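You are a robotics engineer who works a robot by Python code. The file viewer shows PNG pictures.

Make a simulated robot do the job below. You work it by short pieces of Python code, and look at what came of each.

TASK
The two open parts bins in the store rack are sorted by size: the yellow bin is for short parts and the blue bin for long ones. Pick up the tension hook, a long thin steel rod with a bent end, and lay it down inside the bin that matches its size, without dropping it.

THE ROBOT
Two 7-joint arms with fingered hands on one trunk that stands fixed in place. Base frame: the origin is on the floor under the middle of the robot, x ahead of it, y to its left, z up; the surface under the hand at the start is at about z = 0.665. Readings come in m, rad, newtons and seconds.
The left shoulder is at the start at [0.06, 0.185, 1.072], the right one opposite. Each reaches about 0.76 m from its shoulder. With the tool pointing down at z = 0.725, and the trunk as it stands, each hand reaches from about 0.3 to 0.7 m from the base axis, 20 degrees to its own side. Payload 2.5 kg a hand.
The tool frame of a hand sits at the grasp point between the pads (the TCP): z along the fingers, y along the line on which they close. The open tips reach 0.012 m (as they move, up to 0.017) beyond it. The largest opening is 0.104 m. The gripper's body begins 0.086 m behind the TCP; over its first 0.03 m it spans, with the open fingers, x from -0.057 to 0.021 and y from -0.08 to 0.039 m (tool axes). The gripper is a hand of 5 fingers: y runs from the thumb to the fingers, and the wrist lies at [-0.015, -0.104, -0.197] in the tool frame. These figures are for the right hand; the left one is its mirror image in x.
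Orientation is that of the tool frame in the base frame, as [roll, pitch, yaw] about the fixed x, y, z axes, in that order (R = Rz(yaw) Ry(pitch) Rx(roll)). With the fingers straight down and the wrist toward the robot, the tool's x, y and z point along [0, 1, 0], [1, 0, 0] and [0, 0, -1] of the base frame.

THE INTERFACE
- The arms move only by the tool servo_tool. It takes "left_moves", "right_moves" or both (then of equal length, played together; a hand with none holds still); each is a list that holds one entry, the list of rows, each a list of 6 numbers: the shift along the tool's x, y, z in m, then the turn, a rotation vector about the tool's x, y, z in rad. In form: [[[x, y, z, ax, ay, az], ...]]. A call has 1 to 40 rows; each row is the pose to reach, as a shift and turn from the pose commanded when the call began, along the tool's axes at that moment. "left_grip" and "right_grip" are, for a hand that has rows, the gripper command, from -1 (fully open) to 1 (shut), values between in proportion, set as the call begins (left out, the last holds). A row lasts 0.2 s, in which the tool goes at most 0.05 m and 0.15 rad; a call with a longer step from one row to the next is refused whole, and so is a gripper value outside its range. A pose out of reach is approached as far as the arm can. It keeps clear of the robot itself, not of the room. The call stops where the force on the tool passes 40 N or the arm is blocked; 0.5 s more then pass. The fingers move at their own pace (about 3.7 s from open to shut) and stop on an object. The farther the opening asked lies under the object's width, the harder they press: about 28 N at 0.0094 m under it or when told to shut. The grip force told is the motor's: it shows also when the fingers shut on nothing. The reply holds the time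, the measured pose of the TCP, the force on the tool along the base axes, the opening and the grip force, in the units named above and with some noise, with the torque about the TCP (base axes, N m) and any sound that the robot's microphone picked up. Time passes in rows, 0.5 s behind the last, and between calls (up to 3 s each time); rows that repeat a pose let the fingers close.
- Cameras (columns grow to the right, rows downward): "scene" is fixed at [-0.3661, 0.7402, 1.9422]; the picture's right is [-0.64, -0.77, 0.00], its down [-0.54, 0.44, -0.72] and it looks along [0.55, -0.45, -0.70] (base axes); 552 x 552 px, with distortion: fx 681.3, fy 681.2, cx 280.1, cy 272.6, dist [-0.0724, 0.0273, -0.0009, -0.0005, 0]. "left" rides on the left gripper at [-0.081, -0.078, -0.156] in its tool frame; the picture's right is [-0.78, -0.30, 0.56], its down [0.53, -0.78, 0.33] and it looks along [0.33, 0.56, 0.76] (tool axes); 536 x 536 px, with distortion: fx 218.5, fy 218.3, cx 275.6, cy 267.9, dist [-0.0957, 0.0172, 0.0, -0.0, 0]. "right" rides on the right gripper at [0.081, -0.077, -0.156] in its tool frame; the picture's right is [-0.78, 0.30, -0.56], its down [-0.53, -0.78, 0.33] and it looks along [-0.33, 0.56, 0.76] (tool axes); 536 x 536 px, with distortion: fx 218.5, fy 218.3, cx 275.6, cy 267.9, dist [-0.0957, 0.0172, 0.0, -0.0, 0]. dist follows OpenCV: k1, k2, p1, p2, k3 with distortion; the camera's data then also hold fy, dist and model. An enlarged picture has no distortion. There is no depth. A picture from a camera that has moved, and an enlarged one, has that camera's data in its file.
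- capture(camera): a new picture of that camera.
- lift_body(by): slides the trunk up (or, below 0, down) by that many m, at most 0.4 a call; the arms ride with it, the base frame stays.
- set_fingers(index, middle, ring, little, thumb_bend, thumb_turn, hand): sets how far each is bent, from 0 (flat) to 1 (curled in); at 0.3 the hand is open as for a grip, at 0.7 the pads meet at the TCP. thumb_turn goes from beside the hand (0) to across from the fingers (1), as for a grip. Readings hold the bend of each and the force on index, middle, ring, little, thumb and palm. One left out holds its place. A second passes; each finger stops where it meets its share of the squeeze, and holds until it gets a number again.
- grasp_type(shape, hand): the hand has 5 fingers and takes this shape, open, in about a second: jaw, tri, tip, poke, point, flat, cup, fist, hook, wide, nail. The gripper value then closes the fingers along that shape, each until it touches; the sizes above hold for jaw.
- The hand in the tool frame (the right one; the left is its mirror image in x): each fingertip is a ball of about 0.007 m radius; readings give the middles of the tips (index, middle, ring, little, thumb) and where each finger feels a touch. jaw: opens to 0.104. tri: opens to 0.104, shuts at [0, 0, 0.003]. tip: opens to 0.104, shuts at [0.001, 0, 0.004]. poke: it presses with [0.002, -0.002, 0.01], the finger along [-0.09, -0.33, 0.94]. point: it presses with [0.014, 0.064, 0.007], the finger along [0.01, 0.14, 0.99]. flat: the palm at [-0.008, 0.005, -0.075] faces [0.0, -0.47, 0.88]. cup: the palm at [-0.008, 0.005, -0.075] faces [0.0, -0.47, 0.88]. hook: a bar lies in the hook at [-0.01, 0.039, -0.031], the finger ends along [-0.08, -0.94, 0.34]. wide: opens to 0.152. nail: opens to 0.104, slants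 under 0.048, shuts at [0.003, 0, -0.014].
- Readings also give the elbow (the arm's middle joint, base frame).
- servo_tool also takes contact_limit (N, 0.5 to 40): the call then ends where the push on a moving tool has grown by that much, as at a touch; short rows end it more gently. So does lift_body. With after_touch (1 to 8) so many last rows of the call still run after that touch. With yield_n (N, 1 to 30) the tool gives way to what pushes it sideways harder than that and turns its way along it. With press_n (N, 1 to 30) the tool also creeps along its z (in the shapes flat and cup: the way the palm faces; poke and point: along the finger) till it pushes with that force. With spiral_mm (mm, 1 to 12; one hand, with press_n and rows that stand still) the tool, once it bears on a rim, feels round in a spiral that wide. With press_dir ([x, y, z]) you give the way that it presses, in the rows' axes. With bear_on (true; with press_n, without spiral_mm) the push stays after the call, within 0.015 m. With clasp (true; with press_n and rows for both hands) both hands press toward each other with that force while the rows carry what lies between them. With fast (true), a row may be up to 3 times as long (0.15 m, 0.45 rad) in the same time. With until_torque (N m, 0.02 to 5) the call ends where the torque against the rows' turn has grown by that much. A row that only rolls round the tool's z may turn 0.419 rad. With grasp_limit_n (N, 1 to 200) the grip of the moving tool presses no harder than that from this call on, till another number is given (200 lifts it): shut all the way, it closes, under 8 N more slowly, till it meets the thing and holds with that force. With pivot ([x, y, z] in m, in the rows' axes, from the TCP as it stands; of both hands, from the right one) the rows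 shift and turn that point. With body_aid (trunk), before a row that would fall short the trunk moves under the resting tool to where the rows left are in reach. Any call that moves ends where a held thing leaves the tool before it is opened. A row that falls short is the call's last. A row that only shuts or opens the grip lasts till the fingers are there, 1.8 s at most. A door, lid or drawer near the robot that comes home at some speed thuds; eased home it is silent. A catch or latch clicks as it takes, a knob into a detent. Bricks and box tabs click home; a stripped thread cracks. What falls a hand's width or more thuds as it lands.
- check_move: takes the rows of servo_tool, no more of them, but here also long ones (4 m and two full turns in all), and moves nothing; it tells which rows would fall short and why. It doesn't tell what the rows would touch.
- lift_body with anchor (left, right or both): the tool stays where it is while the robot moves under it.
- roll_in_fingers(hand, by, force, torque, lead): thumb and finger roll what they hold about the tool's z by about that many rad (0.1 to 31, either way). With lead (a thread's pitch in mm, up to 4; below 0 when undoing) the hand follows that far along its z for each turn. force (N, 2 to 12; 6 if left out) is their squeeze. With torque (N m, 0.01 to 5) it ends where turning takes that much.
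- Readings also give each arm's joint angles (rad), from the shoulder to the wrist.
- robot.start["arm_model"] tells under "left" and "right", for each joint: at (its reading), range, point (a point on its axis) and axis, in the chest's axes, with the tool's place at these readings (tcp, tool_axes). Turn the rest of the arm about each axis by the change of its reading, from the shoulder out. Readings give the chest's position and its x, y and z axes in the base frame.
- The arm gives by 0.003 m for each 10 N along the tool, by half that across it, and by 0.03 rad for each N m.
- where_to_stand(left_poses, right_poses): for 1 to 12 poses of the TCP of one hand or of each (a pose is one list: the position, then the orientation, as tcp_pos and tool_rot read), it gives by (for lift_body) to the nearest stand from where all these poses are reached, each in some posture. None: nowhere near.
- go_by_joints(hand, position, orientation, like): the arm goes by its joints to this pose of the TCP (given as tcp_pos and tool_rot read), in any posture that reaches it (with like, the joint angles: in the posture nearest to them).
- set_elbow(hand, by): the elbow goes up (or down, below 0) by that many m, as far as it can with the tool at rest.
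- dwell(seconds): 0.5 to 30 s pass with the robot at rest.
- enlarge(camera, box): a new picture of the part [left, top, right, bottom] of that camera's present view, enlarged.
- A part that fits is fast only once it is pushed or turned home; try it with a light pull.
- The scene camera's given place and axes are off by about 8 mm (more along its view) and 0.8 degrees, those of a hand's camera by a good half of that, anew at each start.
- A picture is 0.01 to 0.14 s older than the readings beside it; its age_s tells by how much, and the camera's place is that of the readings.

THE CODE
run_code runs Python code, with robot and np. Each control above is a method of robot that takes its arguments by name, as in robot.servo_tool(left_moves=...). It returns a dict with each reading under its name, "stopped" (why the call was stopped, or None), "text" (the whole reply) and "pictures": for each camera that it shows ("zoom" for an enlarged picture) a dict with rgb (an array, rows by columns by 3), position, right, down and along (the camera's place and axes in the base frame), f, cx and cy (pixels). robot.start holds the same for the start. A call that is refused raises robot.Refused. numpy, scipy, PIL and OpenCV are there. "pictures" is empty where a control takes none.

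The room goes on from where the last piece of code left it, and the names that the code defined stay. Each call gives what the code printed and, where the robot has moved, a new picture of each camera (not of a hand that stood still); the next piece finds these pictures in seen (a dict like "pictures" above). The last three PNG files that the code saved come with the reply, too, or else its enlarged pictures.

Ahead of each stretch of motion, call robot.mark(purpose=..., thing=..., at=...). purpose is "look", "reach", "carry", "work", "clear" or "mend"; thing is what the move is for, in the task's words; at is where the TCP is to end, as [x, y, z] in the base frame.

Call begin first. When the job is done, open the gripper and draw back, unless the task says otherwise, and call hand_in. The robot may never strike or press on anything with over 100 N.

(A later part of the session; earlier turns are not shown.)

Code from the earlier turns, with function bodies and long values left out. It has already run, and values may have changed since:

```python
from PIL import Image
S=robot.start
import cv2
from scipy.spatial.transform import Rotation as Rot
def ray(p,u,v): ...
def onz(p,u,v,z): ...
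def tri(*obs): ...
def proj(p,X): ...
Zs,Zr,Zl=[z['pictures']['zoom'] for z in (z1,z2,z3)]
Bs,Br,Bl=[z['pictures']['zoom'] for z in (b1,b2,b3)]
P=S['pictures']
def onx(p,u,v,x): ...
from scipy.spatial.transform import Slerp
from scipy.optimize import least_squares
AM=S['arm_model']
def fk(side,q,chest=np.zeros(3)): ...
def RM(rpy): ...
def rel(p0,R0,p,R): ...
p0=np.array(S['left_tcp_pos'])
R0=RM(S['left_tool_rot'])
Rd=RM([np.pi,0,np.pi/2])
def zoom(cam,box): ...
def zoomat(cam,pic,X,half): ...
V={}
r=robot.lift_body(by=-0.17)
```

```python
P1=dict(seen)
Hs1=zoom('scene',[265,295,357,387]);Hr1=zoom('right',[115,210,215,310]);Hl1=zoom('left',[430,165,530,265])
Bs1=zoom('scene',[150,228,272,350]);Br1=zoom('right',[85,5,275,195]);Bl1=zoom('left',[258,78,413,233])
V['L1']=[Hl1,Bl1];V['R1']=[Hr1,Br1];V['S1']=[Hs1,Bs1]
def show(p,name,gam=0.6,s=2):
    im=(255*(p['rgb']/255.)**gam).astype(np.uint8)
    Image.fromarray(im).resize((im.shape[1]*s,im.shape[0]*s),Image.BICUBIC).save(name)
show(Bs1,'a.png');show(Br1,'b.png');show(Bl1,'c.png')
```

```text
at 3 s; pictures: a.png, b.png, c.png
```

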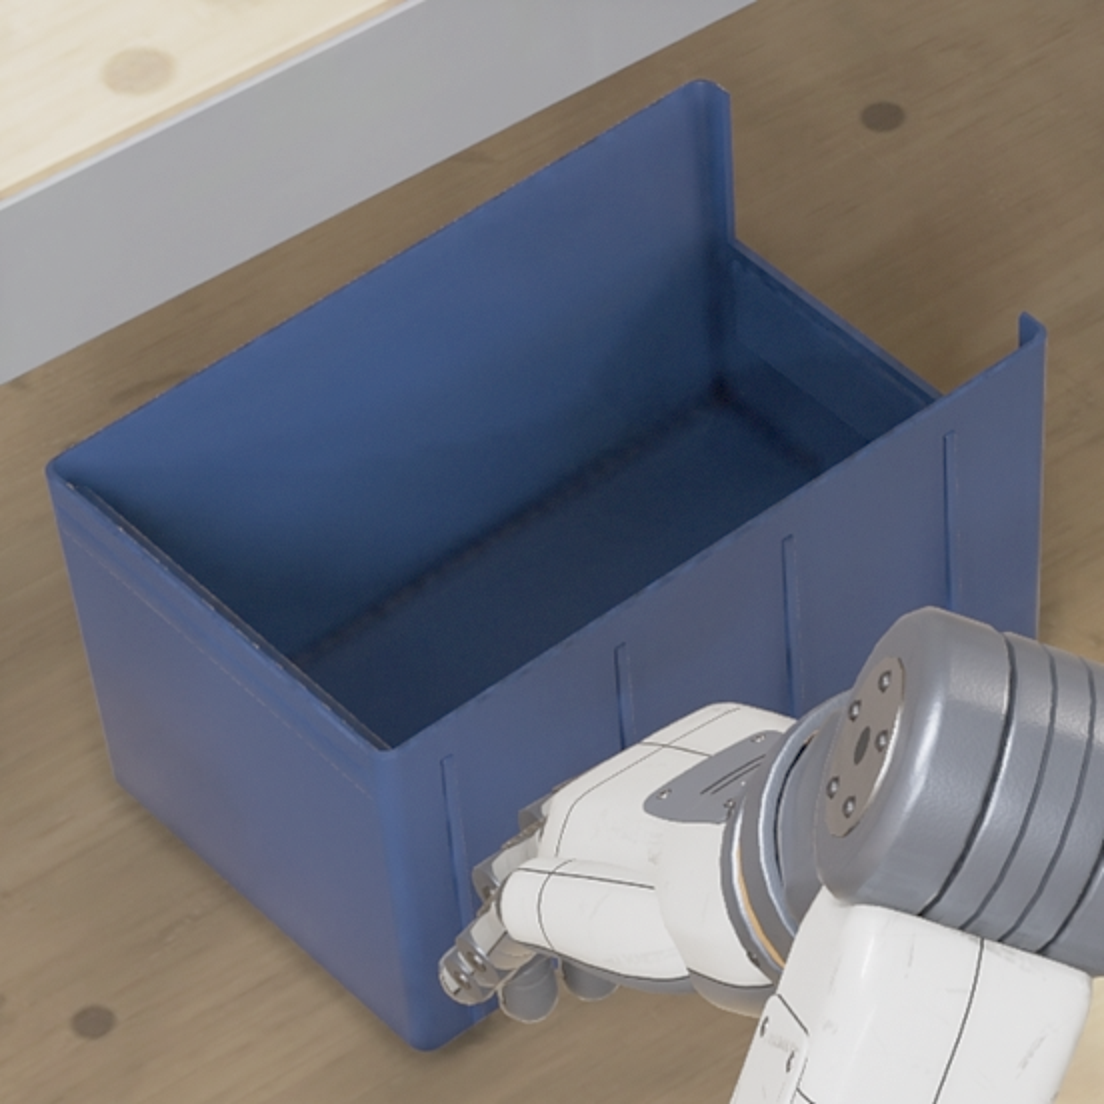

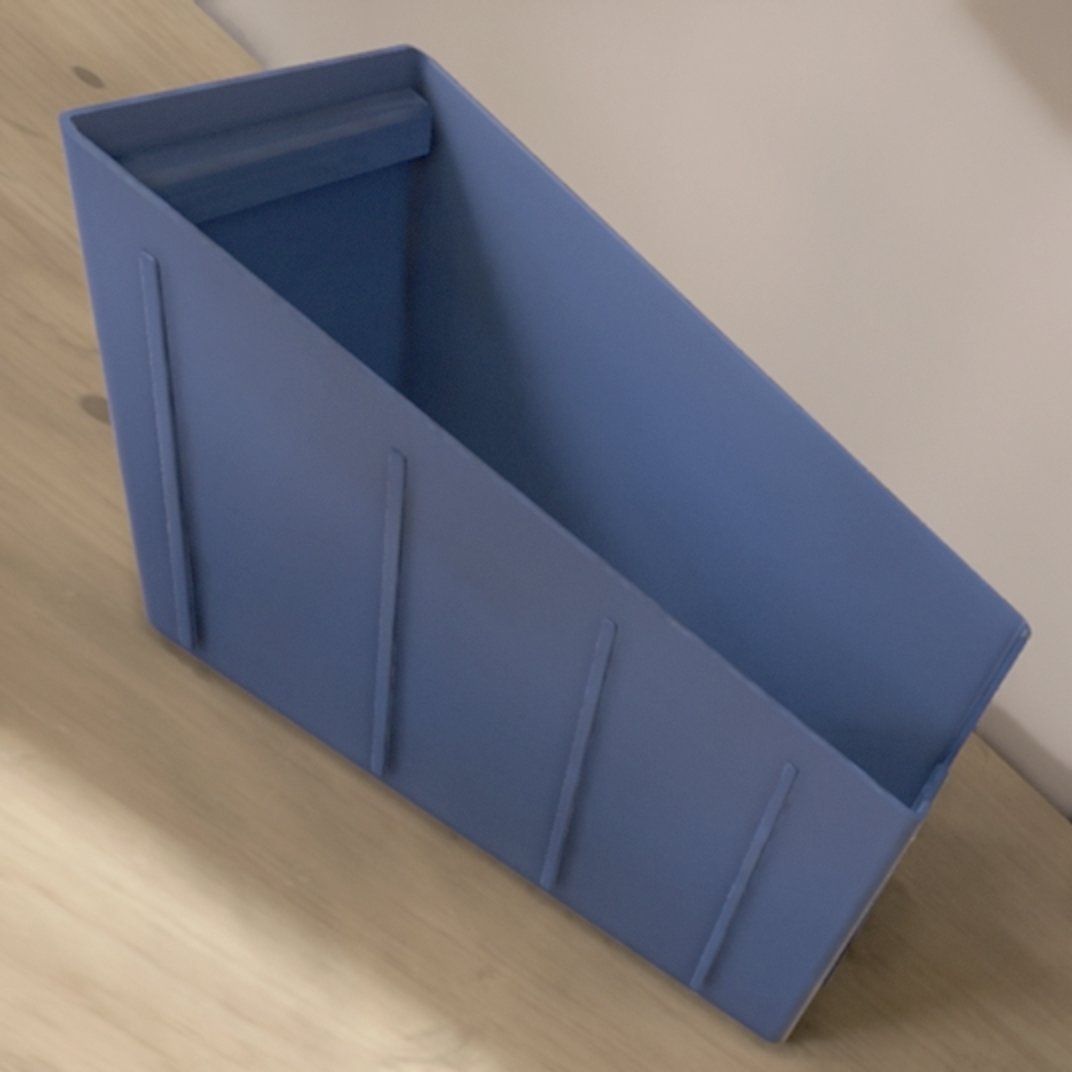

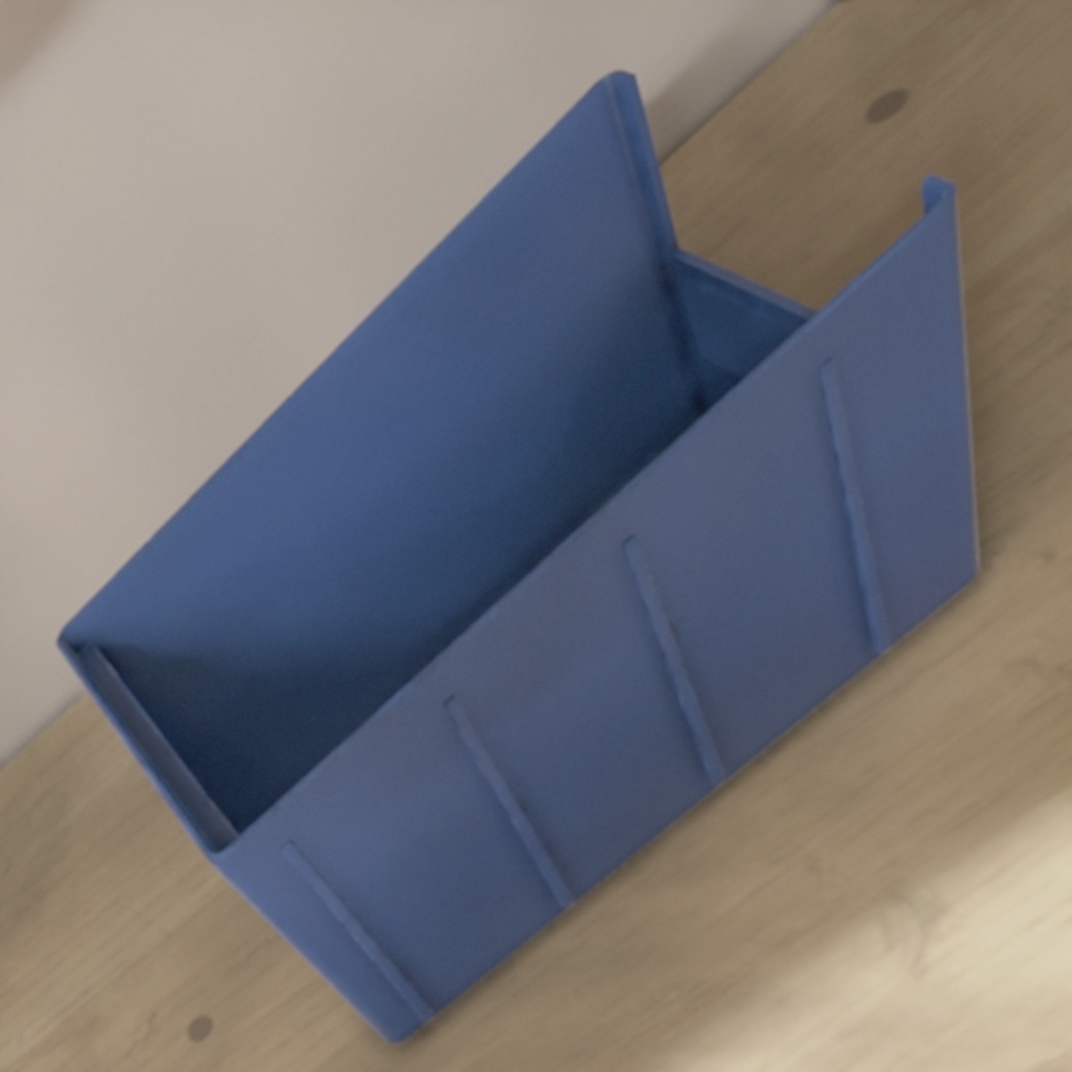

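```python
show(Hs1,'a.png',1);show(Hr1,'b.png',1);show(Hl1,'c.png',1)
```

```text
at 3 s; pictures: a.png, b.png, c.png
```

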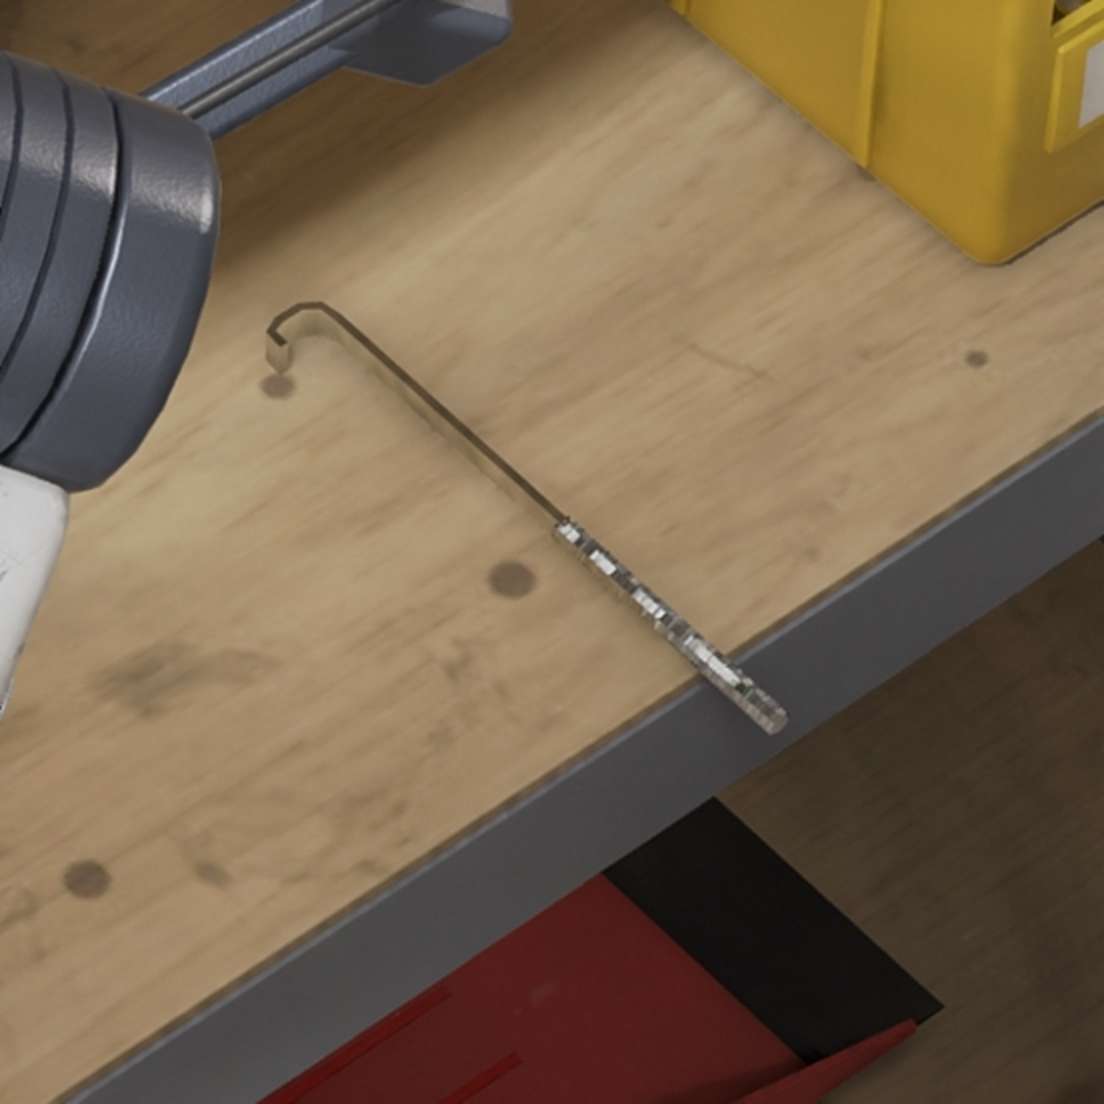

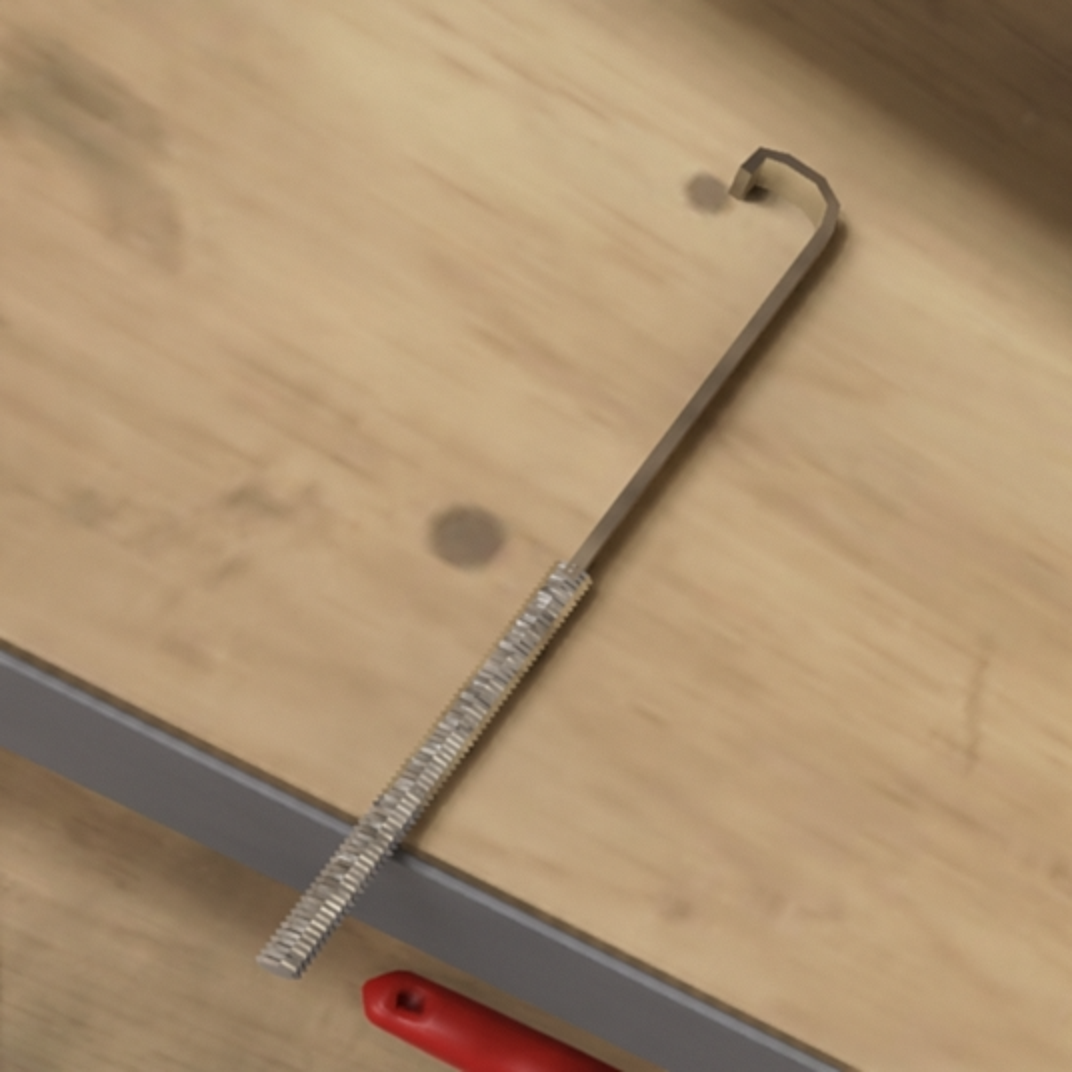

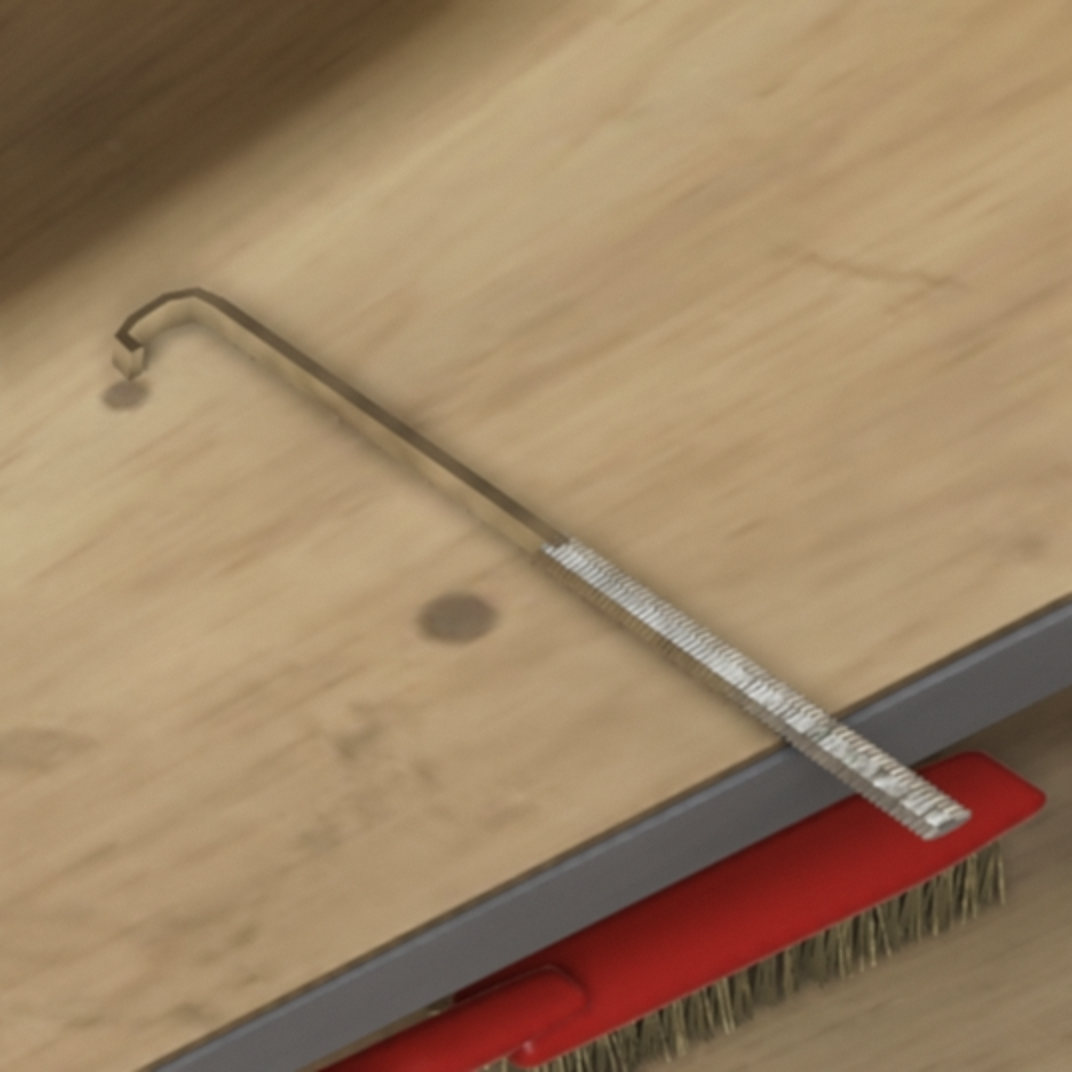

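```python
show(Br,'a.png',0.5);show(Bl,'b.png',0.5)
```

```text
at 3 s; pictures: a.png, b.png
```

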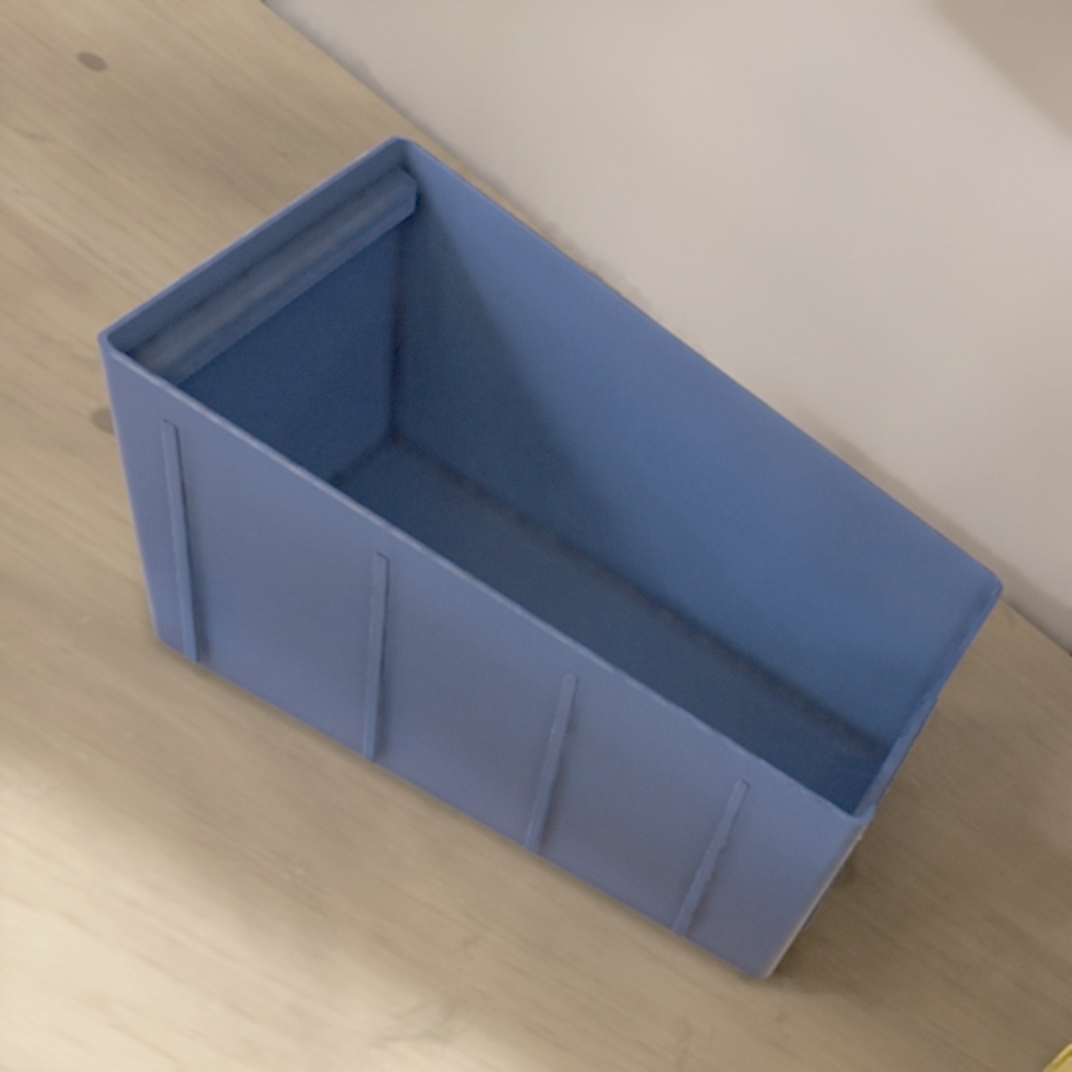

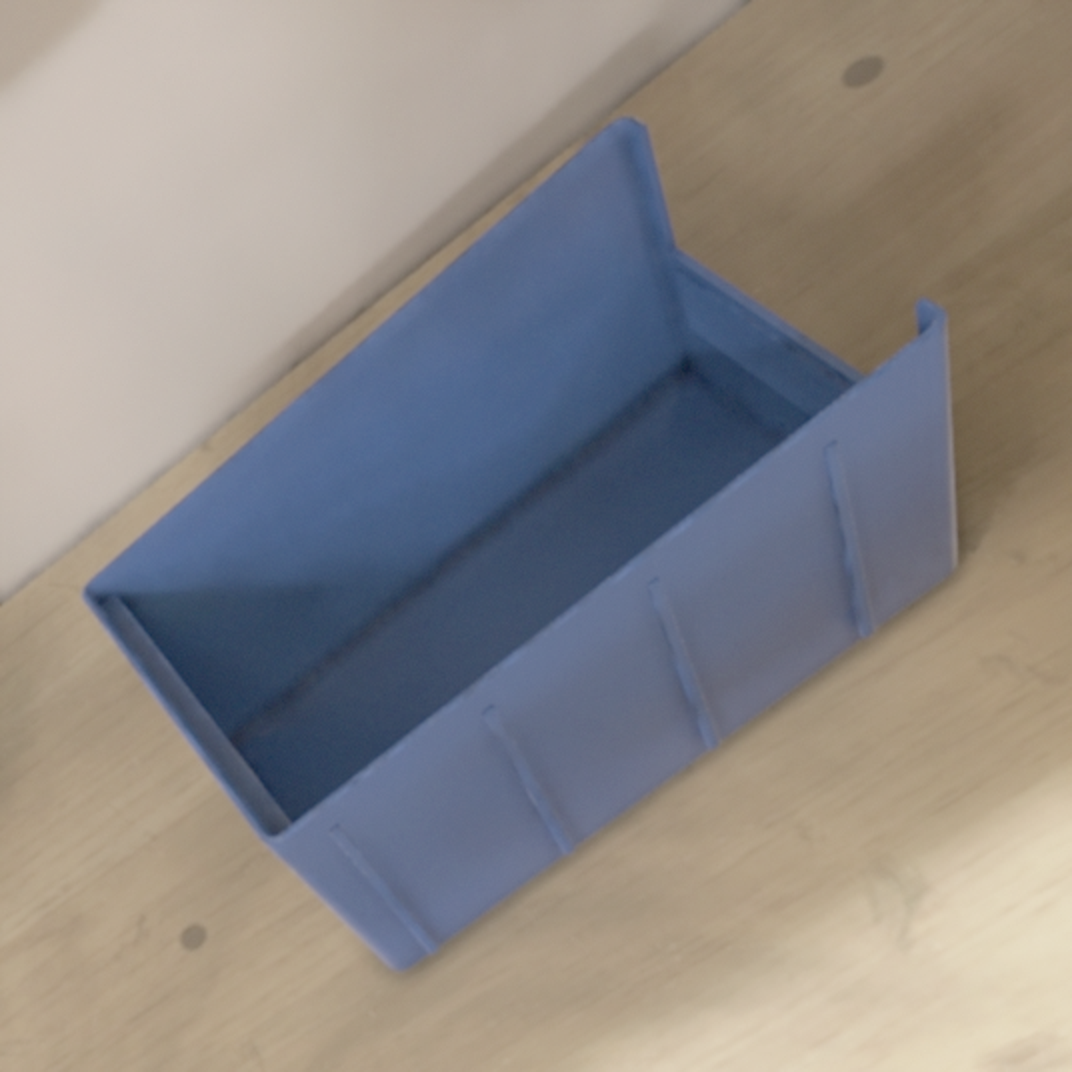

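```python
def h(u,v): return ((u+0.5)/2-0.5,(v+0.5)/2-0.5)
OBS=[] # name, cam, shot, pic, u, v
def add(cam,shot,pic,d,half=True):
    for k,uv in d.items(): OBS.append((k,cam,shot,pic,*(h(*uv) if half else uv)))
add('S','S',Bs1,{'kA':(883,116),'kB':(93,1022),'NL':(390,755),'FL':(49,468),'FR':(703,81),'NR':(1043,331),'r1':(447,758),'r2':(621,645),'r3':(788,537),'r4':(950,434),'flo':(718,393)})
add('R','R1',Br1,{'kC':(88,76),'NL':(64,117),'FL':(410,46),'FR':(1029,628),'NR':(919,814),'r1':(148,254),'r2':(397,452),'r3':(609,622),'r4':(790,767),'b1':(187,647),'b2':(377,772),'b3':(547,887),'b4':(697,987)})
add('L','L1',Bl1,{'kA':(887,105),'kB':(200,1028),'NL':(215,857),'FL':(60,639),'FR':(617,71),'NR':(953,188),'r1':(289,846),'r2':(450,699),'r3':(630,539),'r4':(828,363),'b1':(429,1019),'b2':(567,906),'b3':(718,784),'b4':(881,652)})
add('R','R0',Br,{'kC':(91,61),'NL':(102,338),'FL':(399,138),'FR':(1000,585),'NR':(860,822),'r1':(168,423),'r2':(381,556),'r3':(571,676),'r4':(742,782),'b1':(193,660),'b2':(369,758),'b3':(531,849),'b4':(680,933)})
add('L','L0',Bl,{'kA':(863,71),'kB':(193,937),'NL':(274,840),'FL':(86,591),'FR':(626,118),'NR':(944,314),'r1':(336,828),'r2':(490,708),'r3':(655,581),'r4':(832,444),'b1':(433,950),'b2':(567,852),'b3':(712,748),'b4':(867,636)})
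add('S','S',Hs1,{'k1':(512,579),'k2':(277,385),'k3':(976,358),'k4':(87,879),'end':(779,724),'th':(563,521),'tip':(281,343)})
add('R','R1',Hr1,{'k1':(466,537),'k2':(707,192),'end':(277,968),'th':(575,565),'tip':(749,172)})
add('L','L1',Hl1,{'k1':(457,618),'k2':(125,395),'end':(948,825),'th':(556,541),'tip':(136,347)})
add('R','R0',Zr,{'k1':(236,285),'k2':(326,151),'k3':(469,443)},False)
add('L','L0',Zl,{'k1':(220,296),'k2':(100,196)},False)
def axes(p): return np.array([p['right'],p['down'],p['along']]).T
def corr(p,c,s=np.zeros(6)):
    A=axes(p);q=dict(p);q['position']=p['position']+A@c[:3]+s[:3]
    B=Rot.from_rotvec(s[3:]).as_matrix()@A@Rot.from_rotvec(c[3:]).as_matrix()
    q['right'],q['down'],q['along']=B.T;return q
KNOWN=[] # cam, shot, pic, u, v, X, sigma(m)
def ba(zs=0.665,zsig=0.003):
    names=sorted({o[0] for o in OBS});shots=sorted({o[2] for o in OBS}-{'S'})
    X0=[]
    for n in names:
        ob=[(o[3],o[4],o[5]) for o in OBS if o[0]==n]
        X0.append(onz(*ob[0],0.665) if n[0]=='k' or n=='flo' else tri(*ob)[0])
    x0=np.r_[np.zeros(18+6*len(shots)),zs,np.ravel(X0)]
    def un(x):
        C=dict(zip('SRL',x[:18].reshape(3,6)));n=18+6*len(shots)
        Sh=dict(zip(shots,x[18:n].reshape(-1,6)));Sh['S']=np.zeros(6)
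        return C,Sh,x[n],dict(zip(names,x[n+1:].reshape(-1,3)))
    def res(x):
        C,Sh,z,X=un(x);r=[]
        for n,c,s,p,u,v in OBS:
            sig=0.6 if n[0]=='k' else (2.5 if n in('NL','FL','FR','NR') else 1.0)
            r+=list((proj(corr(p,C[c],Sh[s]),X[n])-(u,v))/sig)
        for c,s,p,u,v,Y,sg in KNOWN:
            o,d=ray(corr(p,C[c]),u,v);w=Y-o;r+=list((w-d*(w@d))/sg)
        for c in 'SRL':
            k=1 if c=='S' else .6
            r+=list(C[c][:3]/(0.006*k))+list(C[c][3:]/(0.010*k))
        for s in shots: r+=list(Sh[s][:3]/0.0007)+list(Sh[s][3:]/0.0012)
        r.append((z-zs)/zsig)
        for n in names:
            if n[0]=='k': r.append((X[n][2]-z)/0.0002)
        r.append((X['flo'][2]-z-0.004)/0.003)
        for g in (['NL','FL','FR','NR'],['r1','r2','r3','r4'],['b1','b2','b3','b4']):
            m=np.mean([X[n][2] for n in g]);r+=[(X[n][2]-m)/0.0005 for n in g]
        return np.array(r)
    o=least_squares(res,x0,loss='soft_l1',x_scale=0.01)
    print('cost',o.cost,len(o.fun));return un(o.x)
C,Sh,zs,X=ba()
print(zs,{k:v.round(4) for k,v in C.items()})
for k in X: print(k,X[k].round(4))
```

```text
cost 20.188355970131703 237
0.6640265810460035 {'S': array([ 0.0018, -0.0039, -0.0094,  0.0041, -0.0013, -0.0079]), 'R': array([-0.0006, -0.0004,  0.0086, -0.0022, -0.0007,  0.0039]), 'L': array([-0.0013,  0.0007, -0.0023,  0.0012, -0.0084,  0.0031])}
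FL [0.729  0.2314 0.7892]
FR [0.7476 0.001  0.7892]
NL [0.586  0.2195 0.7894]
NR [ 0.6049 -0.0103  0.7893]
b1 [0.5859 0.2027 0.6706]
b2 [0.5911 0.1448 0.6706]
b3 [0.5958 0.086  0.6705]
b4 [0.6005 0.0272 0.6705]
end [ 0.3571 -0.0127  0.6683]
flo [0.7459 0.0048 0.668 ]
k1 [0.4221 0.0023 0.664 ]
k2 [0.4931 0.0063 0.6641]
k3 [ 0.4067 -0.1137  0.664 ]
k4 [0.4165 0.1185 0.664 ]
kA [ 0.819  -0.1124  0.664 ]
kB [0.6561 0.2807 0.664 ]
kC [0.7961 0.3905 0.664 ]
r1 [0.5849 0.2021 0.7769]
r2 [0.5895 0.1439 0.777 ]
r3 [0.5941 0.0855 0.7769]
r4 [0.5985 0.0274 0.777 ]
th [ 0.4234 -0.0123  0.6707]
tip [0.4962 0.0024 0.6719]
at 3 s; pictures: none, as the robot has not moved
```

```python
from scipy.interpolate import CubicSpline
def ease(n):
    t=np.arange(1,n+1)/n; return 0.35*t+0.65*(3*t*t-2*t**3)
def bez(P,t):
    P=[np.array(p,float) for p in P]
    while len(P)>1: P=[(1-t)*a+t*b for a,b in zip(P[:-1],P[1:])]
    return P[0]
def rows_to(p0,R0,ctrl,R1,n):
    sl=Slerp([0,1],Rot.from_matrix([R0,R1]))
    rows=[rel(p0,R0,bez([p0]+ctrl,t),sl(min(t,1)).as_matrix()) for t in ease(n)]
    d=np.diff(np.r_[np.zeros((1,6)),rows],axis=0)
    print('max step',np.linalg.norm(d[:,:3],axis=1).max().round(3),np.linalg.norm(d[:,3:],axis=1).max().round(3))
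    return rows
pc=np.array([0.3618,0.2562,0.8962]);Rc=RM([np.pi,0,1.5715])
Rg=RM([np.pi,0,0.005]);pre=np.array([0.418,-0.0123,0.69])
rows=rows_to(pc,Rc,[[0.40,0.10,0.84],[0.418,-0.0123,0.77],pre],Rg,16)
print(robot.check_move(left_moves=[rows+[rel(pc,Rc,[0.418,-0.0123,0.652],Rg)]])['text'])
```

```text
max step 0.033 0.129
every row is in reach
left fingertips at the last pose, as now bent (base frame): [[0.412, -0.071, 0.649], [0.429, -0.071, 0.648], [0.446, -0.072, 0.652], [0.461, -0.069, 0.671], [0.417, 0.046, 0.65]]
at 3 s; pictures: scene
```

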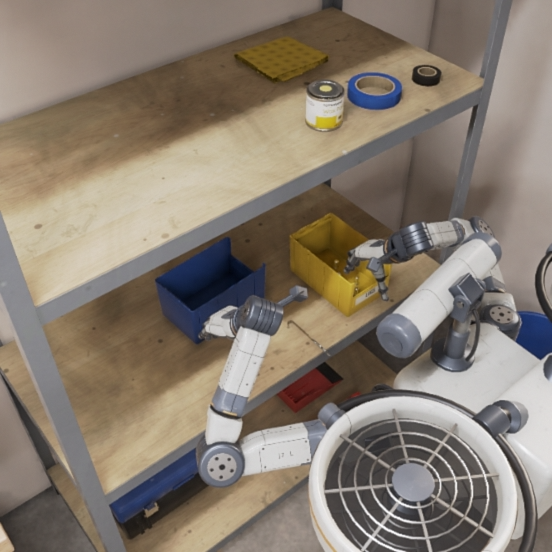

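```python
robot.mark(purpose='reach',thing='tension hook',at=[0.418,-0.0123,0.69])
r=robot.grasp_type(shape='nail',hand='left')
print(r['left_fingertips'],r['left_bend'])
r=robot.servo_tool(left_moves=[rows],left_grip=0.63)
pc,Rc=pre.copy(),Rg.copy()
print(r['text'])
```

```text
[[-0.0001, 0.0571, 0.0024], [0.0096, -0.0032, -0.0455], [0.0262, -0.0068, -0.0518], [0.0382, -0.008, -0.056], [0.0001, -0.0601, 0.0014]] [0.31, 0.92, 0.93, 0.93, 0.3, 0.97]
time_s: 7.1
left_tcp_pos: [0.4162, -0.0121, 0.6892]
left_tool_rot: [-3.141, 0.004, 0.001]
left_ft_force: [0.0, -0.2, 0.6]
left_wrist_torque: [-0.01, 0.01, 0.01]
left_width: 0.0194
left_grasp_force: 0.0
left_shape: nail
left_bend: [0.72, 0.93, 0.95, 0.96, 0.5, 1.0]
left_finger forces: [0.1, 0.0, 0.0, 0.1, 0.0, 0.1]
left_fingertips: [[-0.0032, 0.0169, -0.0141], [0.0091, -0.0034, -0.0467], [0.0252, -0.0067, -0.0548], [0.036, -0.0077, -0.0611], [-0.0034, -0.0185, -0.0153]]
left_joint angles: [1.131, 0.478, -1.031, 1.677, 1.522, -1.353, -0.52]
left_elbow: [0.2853, 0.294, 0.8054]
right_tcp_pos: [0.3661, -0.1156, 0.8441]
right_tool_rot: [3.14, 0.0, 1.573]
right_ft_force: [-0.3, -0.4, 0.5]
right_wrist_torque: [0.02, -0.01, 0.0]
right_width: 0.1036
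right_grasp_force: 0.0
right_shape: jaw
right_bend: [0.3, 0.3, 0.3, 0.3, 0.3, 0.97]
right_finger forces: [0.1, 0.0, 0.0, 0.0, 0.1, 0.1]
right_fingertips: [[0.006, 0.0584, 0.0021], [-0.011, 0.0586, 0.0035], [-0.0275, 0.059, -0.0004], [-0.0426, 0.0561, -0.0194], [0.0003, -0.0592, 0.0027]]
right_joint angles: [1.569, 0.756, -0.902, 2.313, 1.337, -2.005, 1.347]
right_elbow: [0.2687, -0.3575, 0.9163]
left joints allow a turn about the tool's z of: [2.443, -2.094]
trunk travel left (down, up): [-0.297, 0.643]
chest position: [0.0001, 0.0002, 0.9025]
chest axes: [[1.0, 0.0, 0.0], [0.0, 1.0, 0.0], [0.0, 0.0, 1.0]]
at 7 s; pictures: scene, left
```

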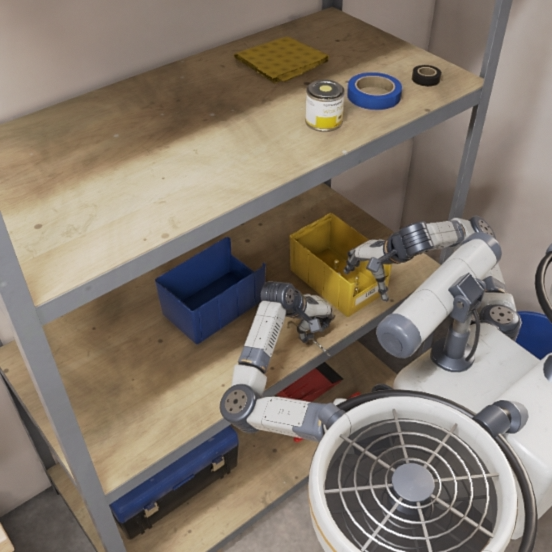

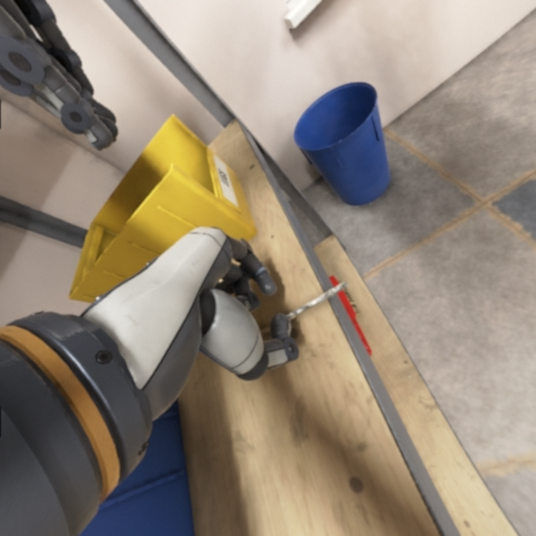

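```python
P2=dict(seen);r2=r
Hl2=zoom('left',[225,235,365,375]);Hr2=zoom('right',[100,195,230,325]);Hs2=zoom('scene',[255,275,347,367])
def tips(r,side='left'):
    return np.array(r[side+'_tcp_pos'])+np.array(r[side+'_fingertips'])@RM(r[side+'_tool_rot']).T
def over(p,c,pts,name,gam=0.8):
    q=corr(p,C[c]);im=(255*(p['rgb']/255.)**gam).astype(np.uint8);im=cv2.resize(im,None,fx=2,fy=2,interpolation=cv2.INTER_CUBIC)
    for Y,col in pts:
        u,v=proj(q,Y)*2+0.5;cv2.circle(im,(int(u),int(v)),4,col,-1)
    Image.fromarray(im).save(name)
T=tips(r);print(T)
mid=(T[0]+T[4])/2
pp=[(T[0],(255,0,0)),(T[4],(255,0,0)),(X['end'],(0,255,0)),(X['th'],(0,255,0)),(X['k1'],(0,255,0)),(np.r_[mid[:2],0.668],(0,0,255))]
over(Hl2,'L',pp,'a.png');over(Hr2,'R',pp,'b.png');over(Hs2,'S',pp,'c.png')
```

```text
[[ 0.4130733  -0.02901149  0.70330267]
 [ 0.42548336 -0.00871839  0.73586523]
 [ 0.44161233 -0.00540706  0.74390272]
 [ 0.45243645 -0.00439997  0.75016006]
 [ 0.41284278  0.00638758  0.70452444]]
at 7 s; pictures: a.png, b.png, c.png
```

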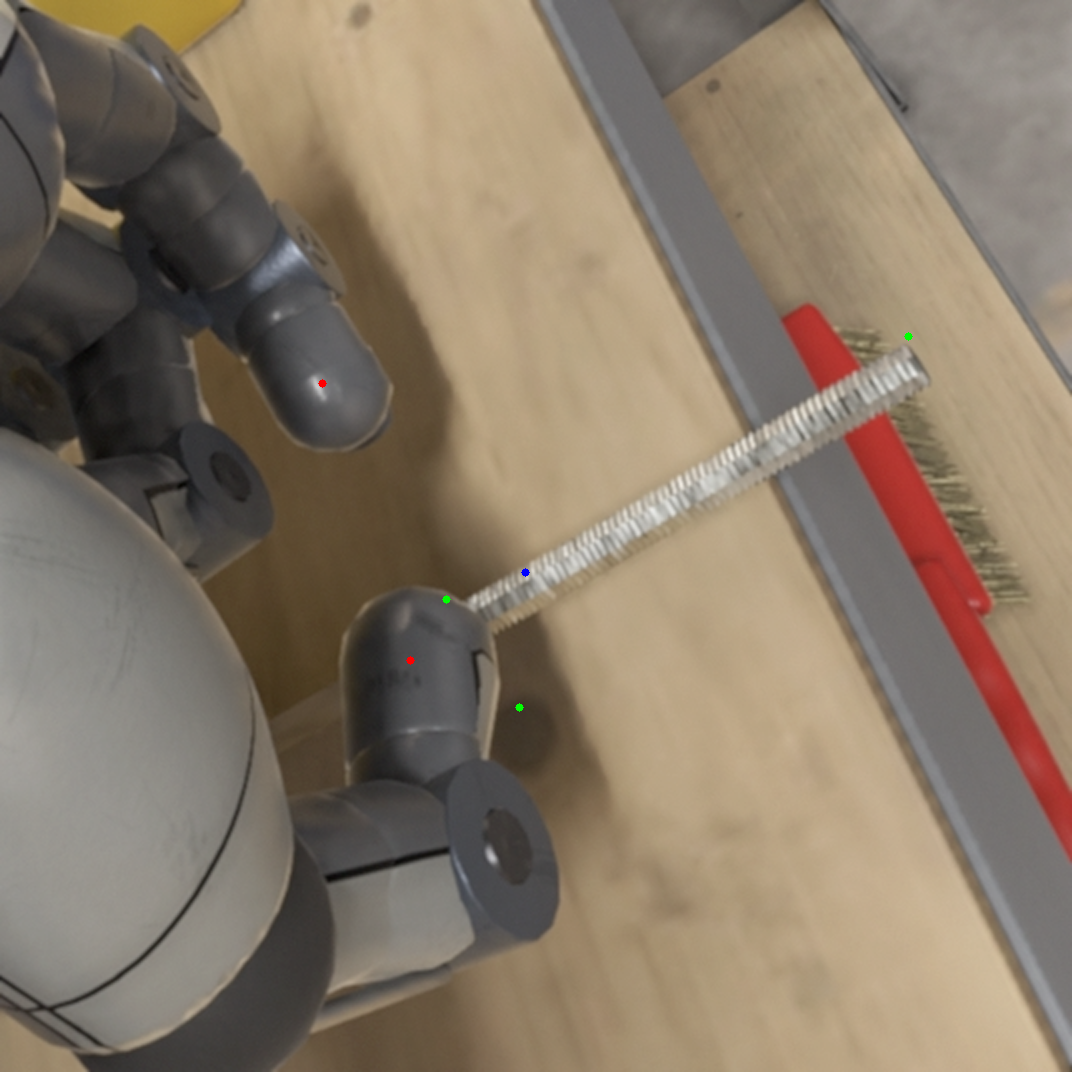

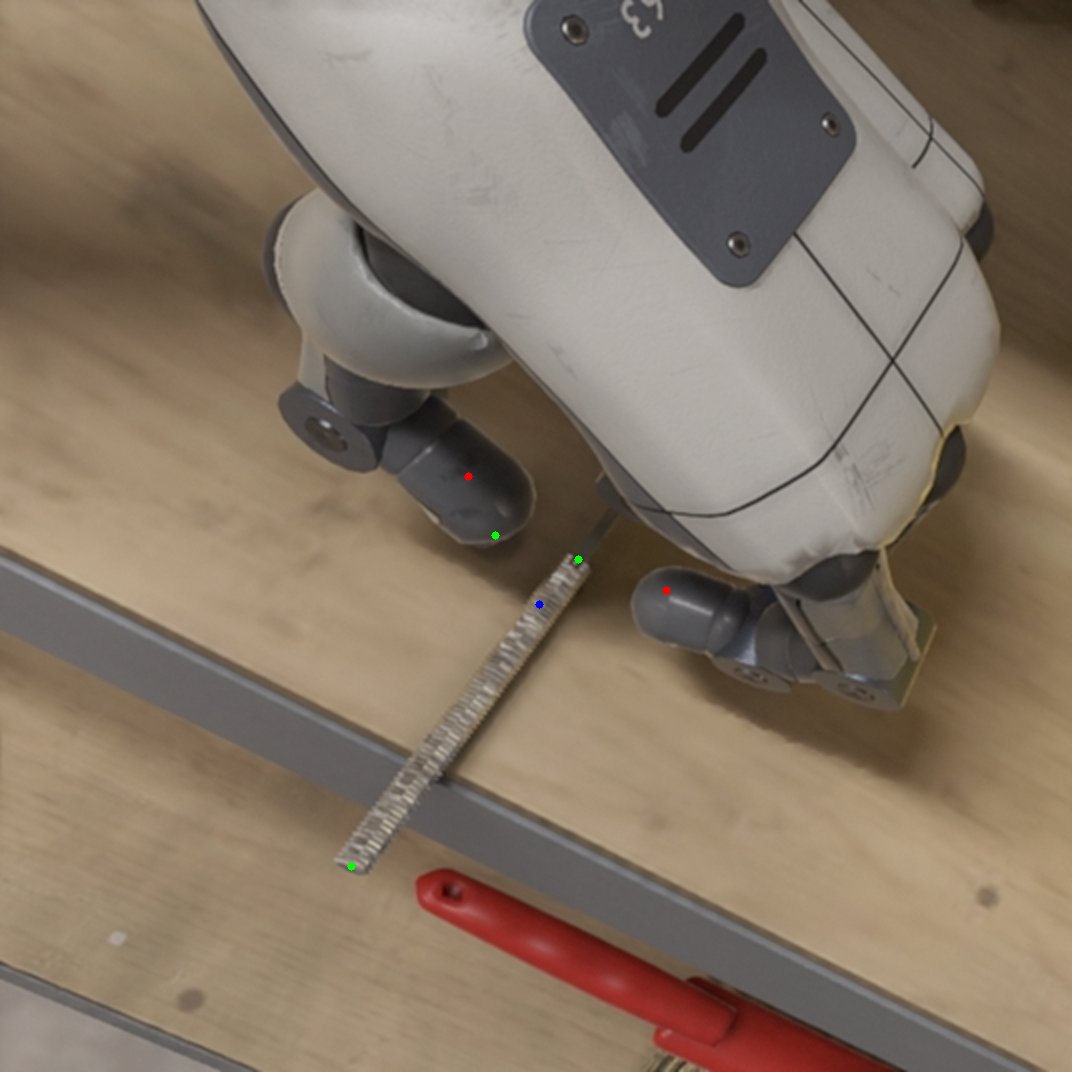

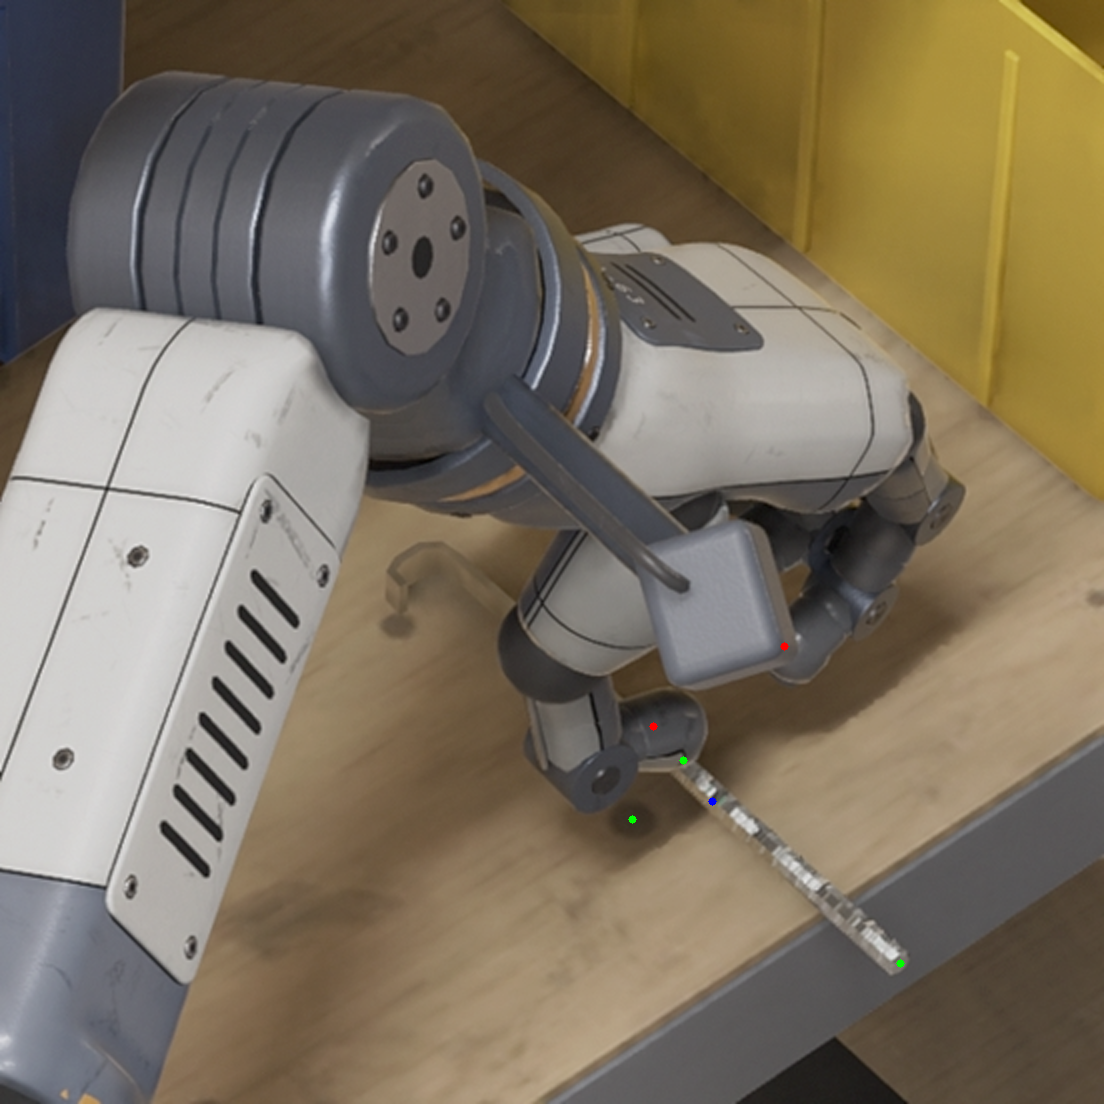

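```python
add('L','L2',Hl2,{'k1':(521,735),'k3':(359,15),'end':(918,363)})
add('R','R2',Hr2,{'k3':(987,896),'end':(350,866)})
KNOWN[:]=[('L','L2',Hl2,*h(330,392),T[0],0.001),('R','R2',Hr2,*h(671,606),T[0],0.001),('S','S',Hs2,*h(797,652),T[0],0.001),
 ('L','L2',Hl2,*h(418,662),T[4],0.002),('R','R2',Hr2,*h(487,497),T[4],0.002),('S','S',Hs2,*h(672,724),T[4],0.002)]
C,Sh,zs,X=ba()
print(zs,{k:v.round(4) for k,v in C.items()},{k:v.round(4) for k,v in Sh.items()})
for k in X: print(k,X[k].round(4))
print(mid)
```

```text
cost 23.573483059103502 277
0.665106882198245 {'S': array([ 0.002 , -0.004 , -0.008 ,  0.0044, -0.0027, -0.0065]), 'R': array([-0.0016, -0.0029,  0.0083, -0.0023,  0.    ,  0.0052]), 'L': array([-0.002 ,  0.0004, -0.0013,  0.0023, -0.0111,  0.0027])} {'L0': array([-0.0004,  0.0009, -0.0001,  0.0001,  0.0005,  0.0003]), 'L1': array([ 0.0002, -0.0005,  0.0002,  0.0003, -0.0003, -0.001 ]), 'L2': array([ 0.0001, -0.    ,  0.    , -0.0003,  0.    ,  0.0006]), 'R0': array([ 0.0001,  0.0002, -0.0018,  0.0001,  0.0006, -0.0008]), 'R1': array([ 0.0001, -0.0001,  0.0006,  0.0001, -0.0005,  0.0003]), 'R2': array([ 0.0001, -0.0001,  0.0001, -0.0002, -0.0001,  0.0001]), 'S': array([0., 0., 0., 0., 0., 0.])}
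FL [0.7306 0.2329 0.7902]
FR [0.7489 0.0027 0.7901]
NL [0.5875 0.221  0.7903]
NR [ 0.6061 -0.0084  0.7902]
b1 [0.5876 0.2044 0.6716]
b2 [0.5927 0.1465 0.6716]
b3 [0.5974 0.0878 0.6715]
b4 [0.6021 0.0291 0.6714]
end [ 0.3589 -0.0104  0.6692]
flo [0.7474 0.0067 0.6691]
k1 [0.4238 0.0044 0.6651]
k2 [0.4946 0.0084 0.6651]
k3 [ 0.4081 -0.1112  0.6651]
k4 [0.4182 0.1204 0.6651]
kA [ 0.8205 -0.1103  0.6651]
kB [0.6578 0.2823 0.6651]
kC [0.798  0.3917 0.6651]
r1 [0.5864 0.2036 0.7778]
r2 [0.591  0.1455 0.778 ]
r3 [0.5954 0.0872 0.7779]
r4 [0.5998 0.0292 0.778 ]
th [ 0.425  -0.0101  0.6717]
tip [0.4978 0.0045 0.6728]
[ 0.41295804 -0.01131195  0.70391355]
at 7 s; pictures: none, as the robot has not moved
```

```python
robot.mark(purpose='reach',thing='tension hook',at=[0.421,-0.0113,0.658])
tg=pc+[0.004,0.001,-0.026]
rows=rows_to(pc,Rc,[pc+[0.004,0.001,-0.012],tg],Rc,4)
r=robot.servo_tool(left_moves=[rows]);pc=tg
def brief(r): print({k:r[k] for k in ('stopped','time_s','left_tcp_pos','left_tool_rot','left_ft_force','left_wrist_torque','left_width','left_grasp_force','left_finger forces')})
brief(r)
r=robot.servo_tool(left_moves=[[[0]*6]*5],press_n=3)
print(r['text'])
Hl3=zoom('left',[225,235,365,375]);Hr3=zoom('right',[100,195,230,325])
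```

```text
max step 0.008 0.0
{'stopped': None, 'time_s': 8.3, 'left_tcp_pos': [0.4201, -0.0122, 0.6642], 'left_tool_rot': [-3.141, 0.004, 0.004], 'left_ft_force': [-0.4, 0.0, 0.5], 'left_wrist_torque': [-0.03, -0.01, -0.01], 'left_width': 0.0194, 'left_grasp_force': 0.0, 'left_finger forces': [0.0, 0.0, 0.0, 0.0, 0.0, 0.0]}
time_s: 9.6
left_tcp_pos: [0.421, -0.0118, 0.6594]
left_tool_rot: [3.14, 0.002, 0.004]
left_ft_force: [-0.2, -0.6, 2.8]
left_mean force: [0.24, 0.0, 0.52]
left_wrist_torque: [-0.01, -0.03, -0.01]
left_width: 0.0195
left_grasp_force: 0.0
left_shape: nail
left_bend: [0.72, 0.93, 0.95, 0.96, 0.5, 1.0]
left_finger forces: [1.7, 0.0, 0.1, 0.1, 0.4, 0.1]
left_fingertips: [[-0.0032, 0.0169, -0.0141], [0.0091, -0.0034, -0.0467], [0.0252, -0.0067, -0.0548], [0.036, -0.0077, -0.0611], [-0.0034, -0.0185, -0.0153]]
left_touch: [[-0.0056, 0.0138, -0.0067], -, -, -, [-0.0026, -0.0178, -0.0075]]
left_joint angles: [1.072, 0.476, -1.054, 1.642, 1.485, -1.302, -0.578]
left_elbow: [0.286, 0.2953, 0.7915]
right_tcp_pos: [0.3659, -0.1155, 0.8442]
right_tool_rot: [3.14, 0.0, 1.573]
right_ft_force: [-0.2, -0.6, -0.2]
right_mean force: [-0.07, -0.04, 0.02]
right_wrist_torque: [-0.01, -0.02, -0.02]
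right_width: 0.1036
right_grasp_force: 0.1
right_shape: jaw
right_bend: [0.3, 0.3, 0.3, 0.3, 0.3, 0.97]
right_finger forces: [0.1, 0.1, 0.1, 0.1, 0.0, 0.0]
right_fingertips: [[0.006, 0.0584, 0.0021], [-0.011, 0.0586, 0.0035], [-0.0275, 0.059, -0.0004], [-0.0426, 0.0561, -0.0194], [0.0003, -0.0592, 0.0027]]
right_joint angles: [1.569, 0.756, -0.902, 2.313, 1.337, -2.005, 1.347]
right_elbow: [0.2687, -0.3575, 0.9163]
left joints allow a turn about the tool's z of: [2.269, -2.793]
trunk travel left (down, up): [-0.297, 0.643]
chest position: [0.0, 0.0002, 0.9025]
chest axes: [[1.0, 0.0, 0.0002], [0.0, 1.0, 0.0], [-0.0002, 0.0, 1.0]]
at 10 s; pictures: scene, left, 048_zoom.png, 049_zoom.png
```

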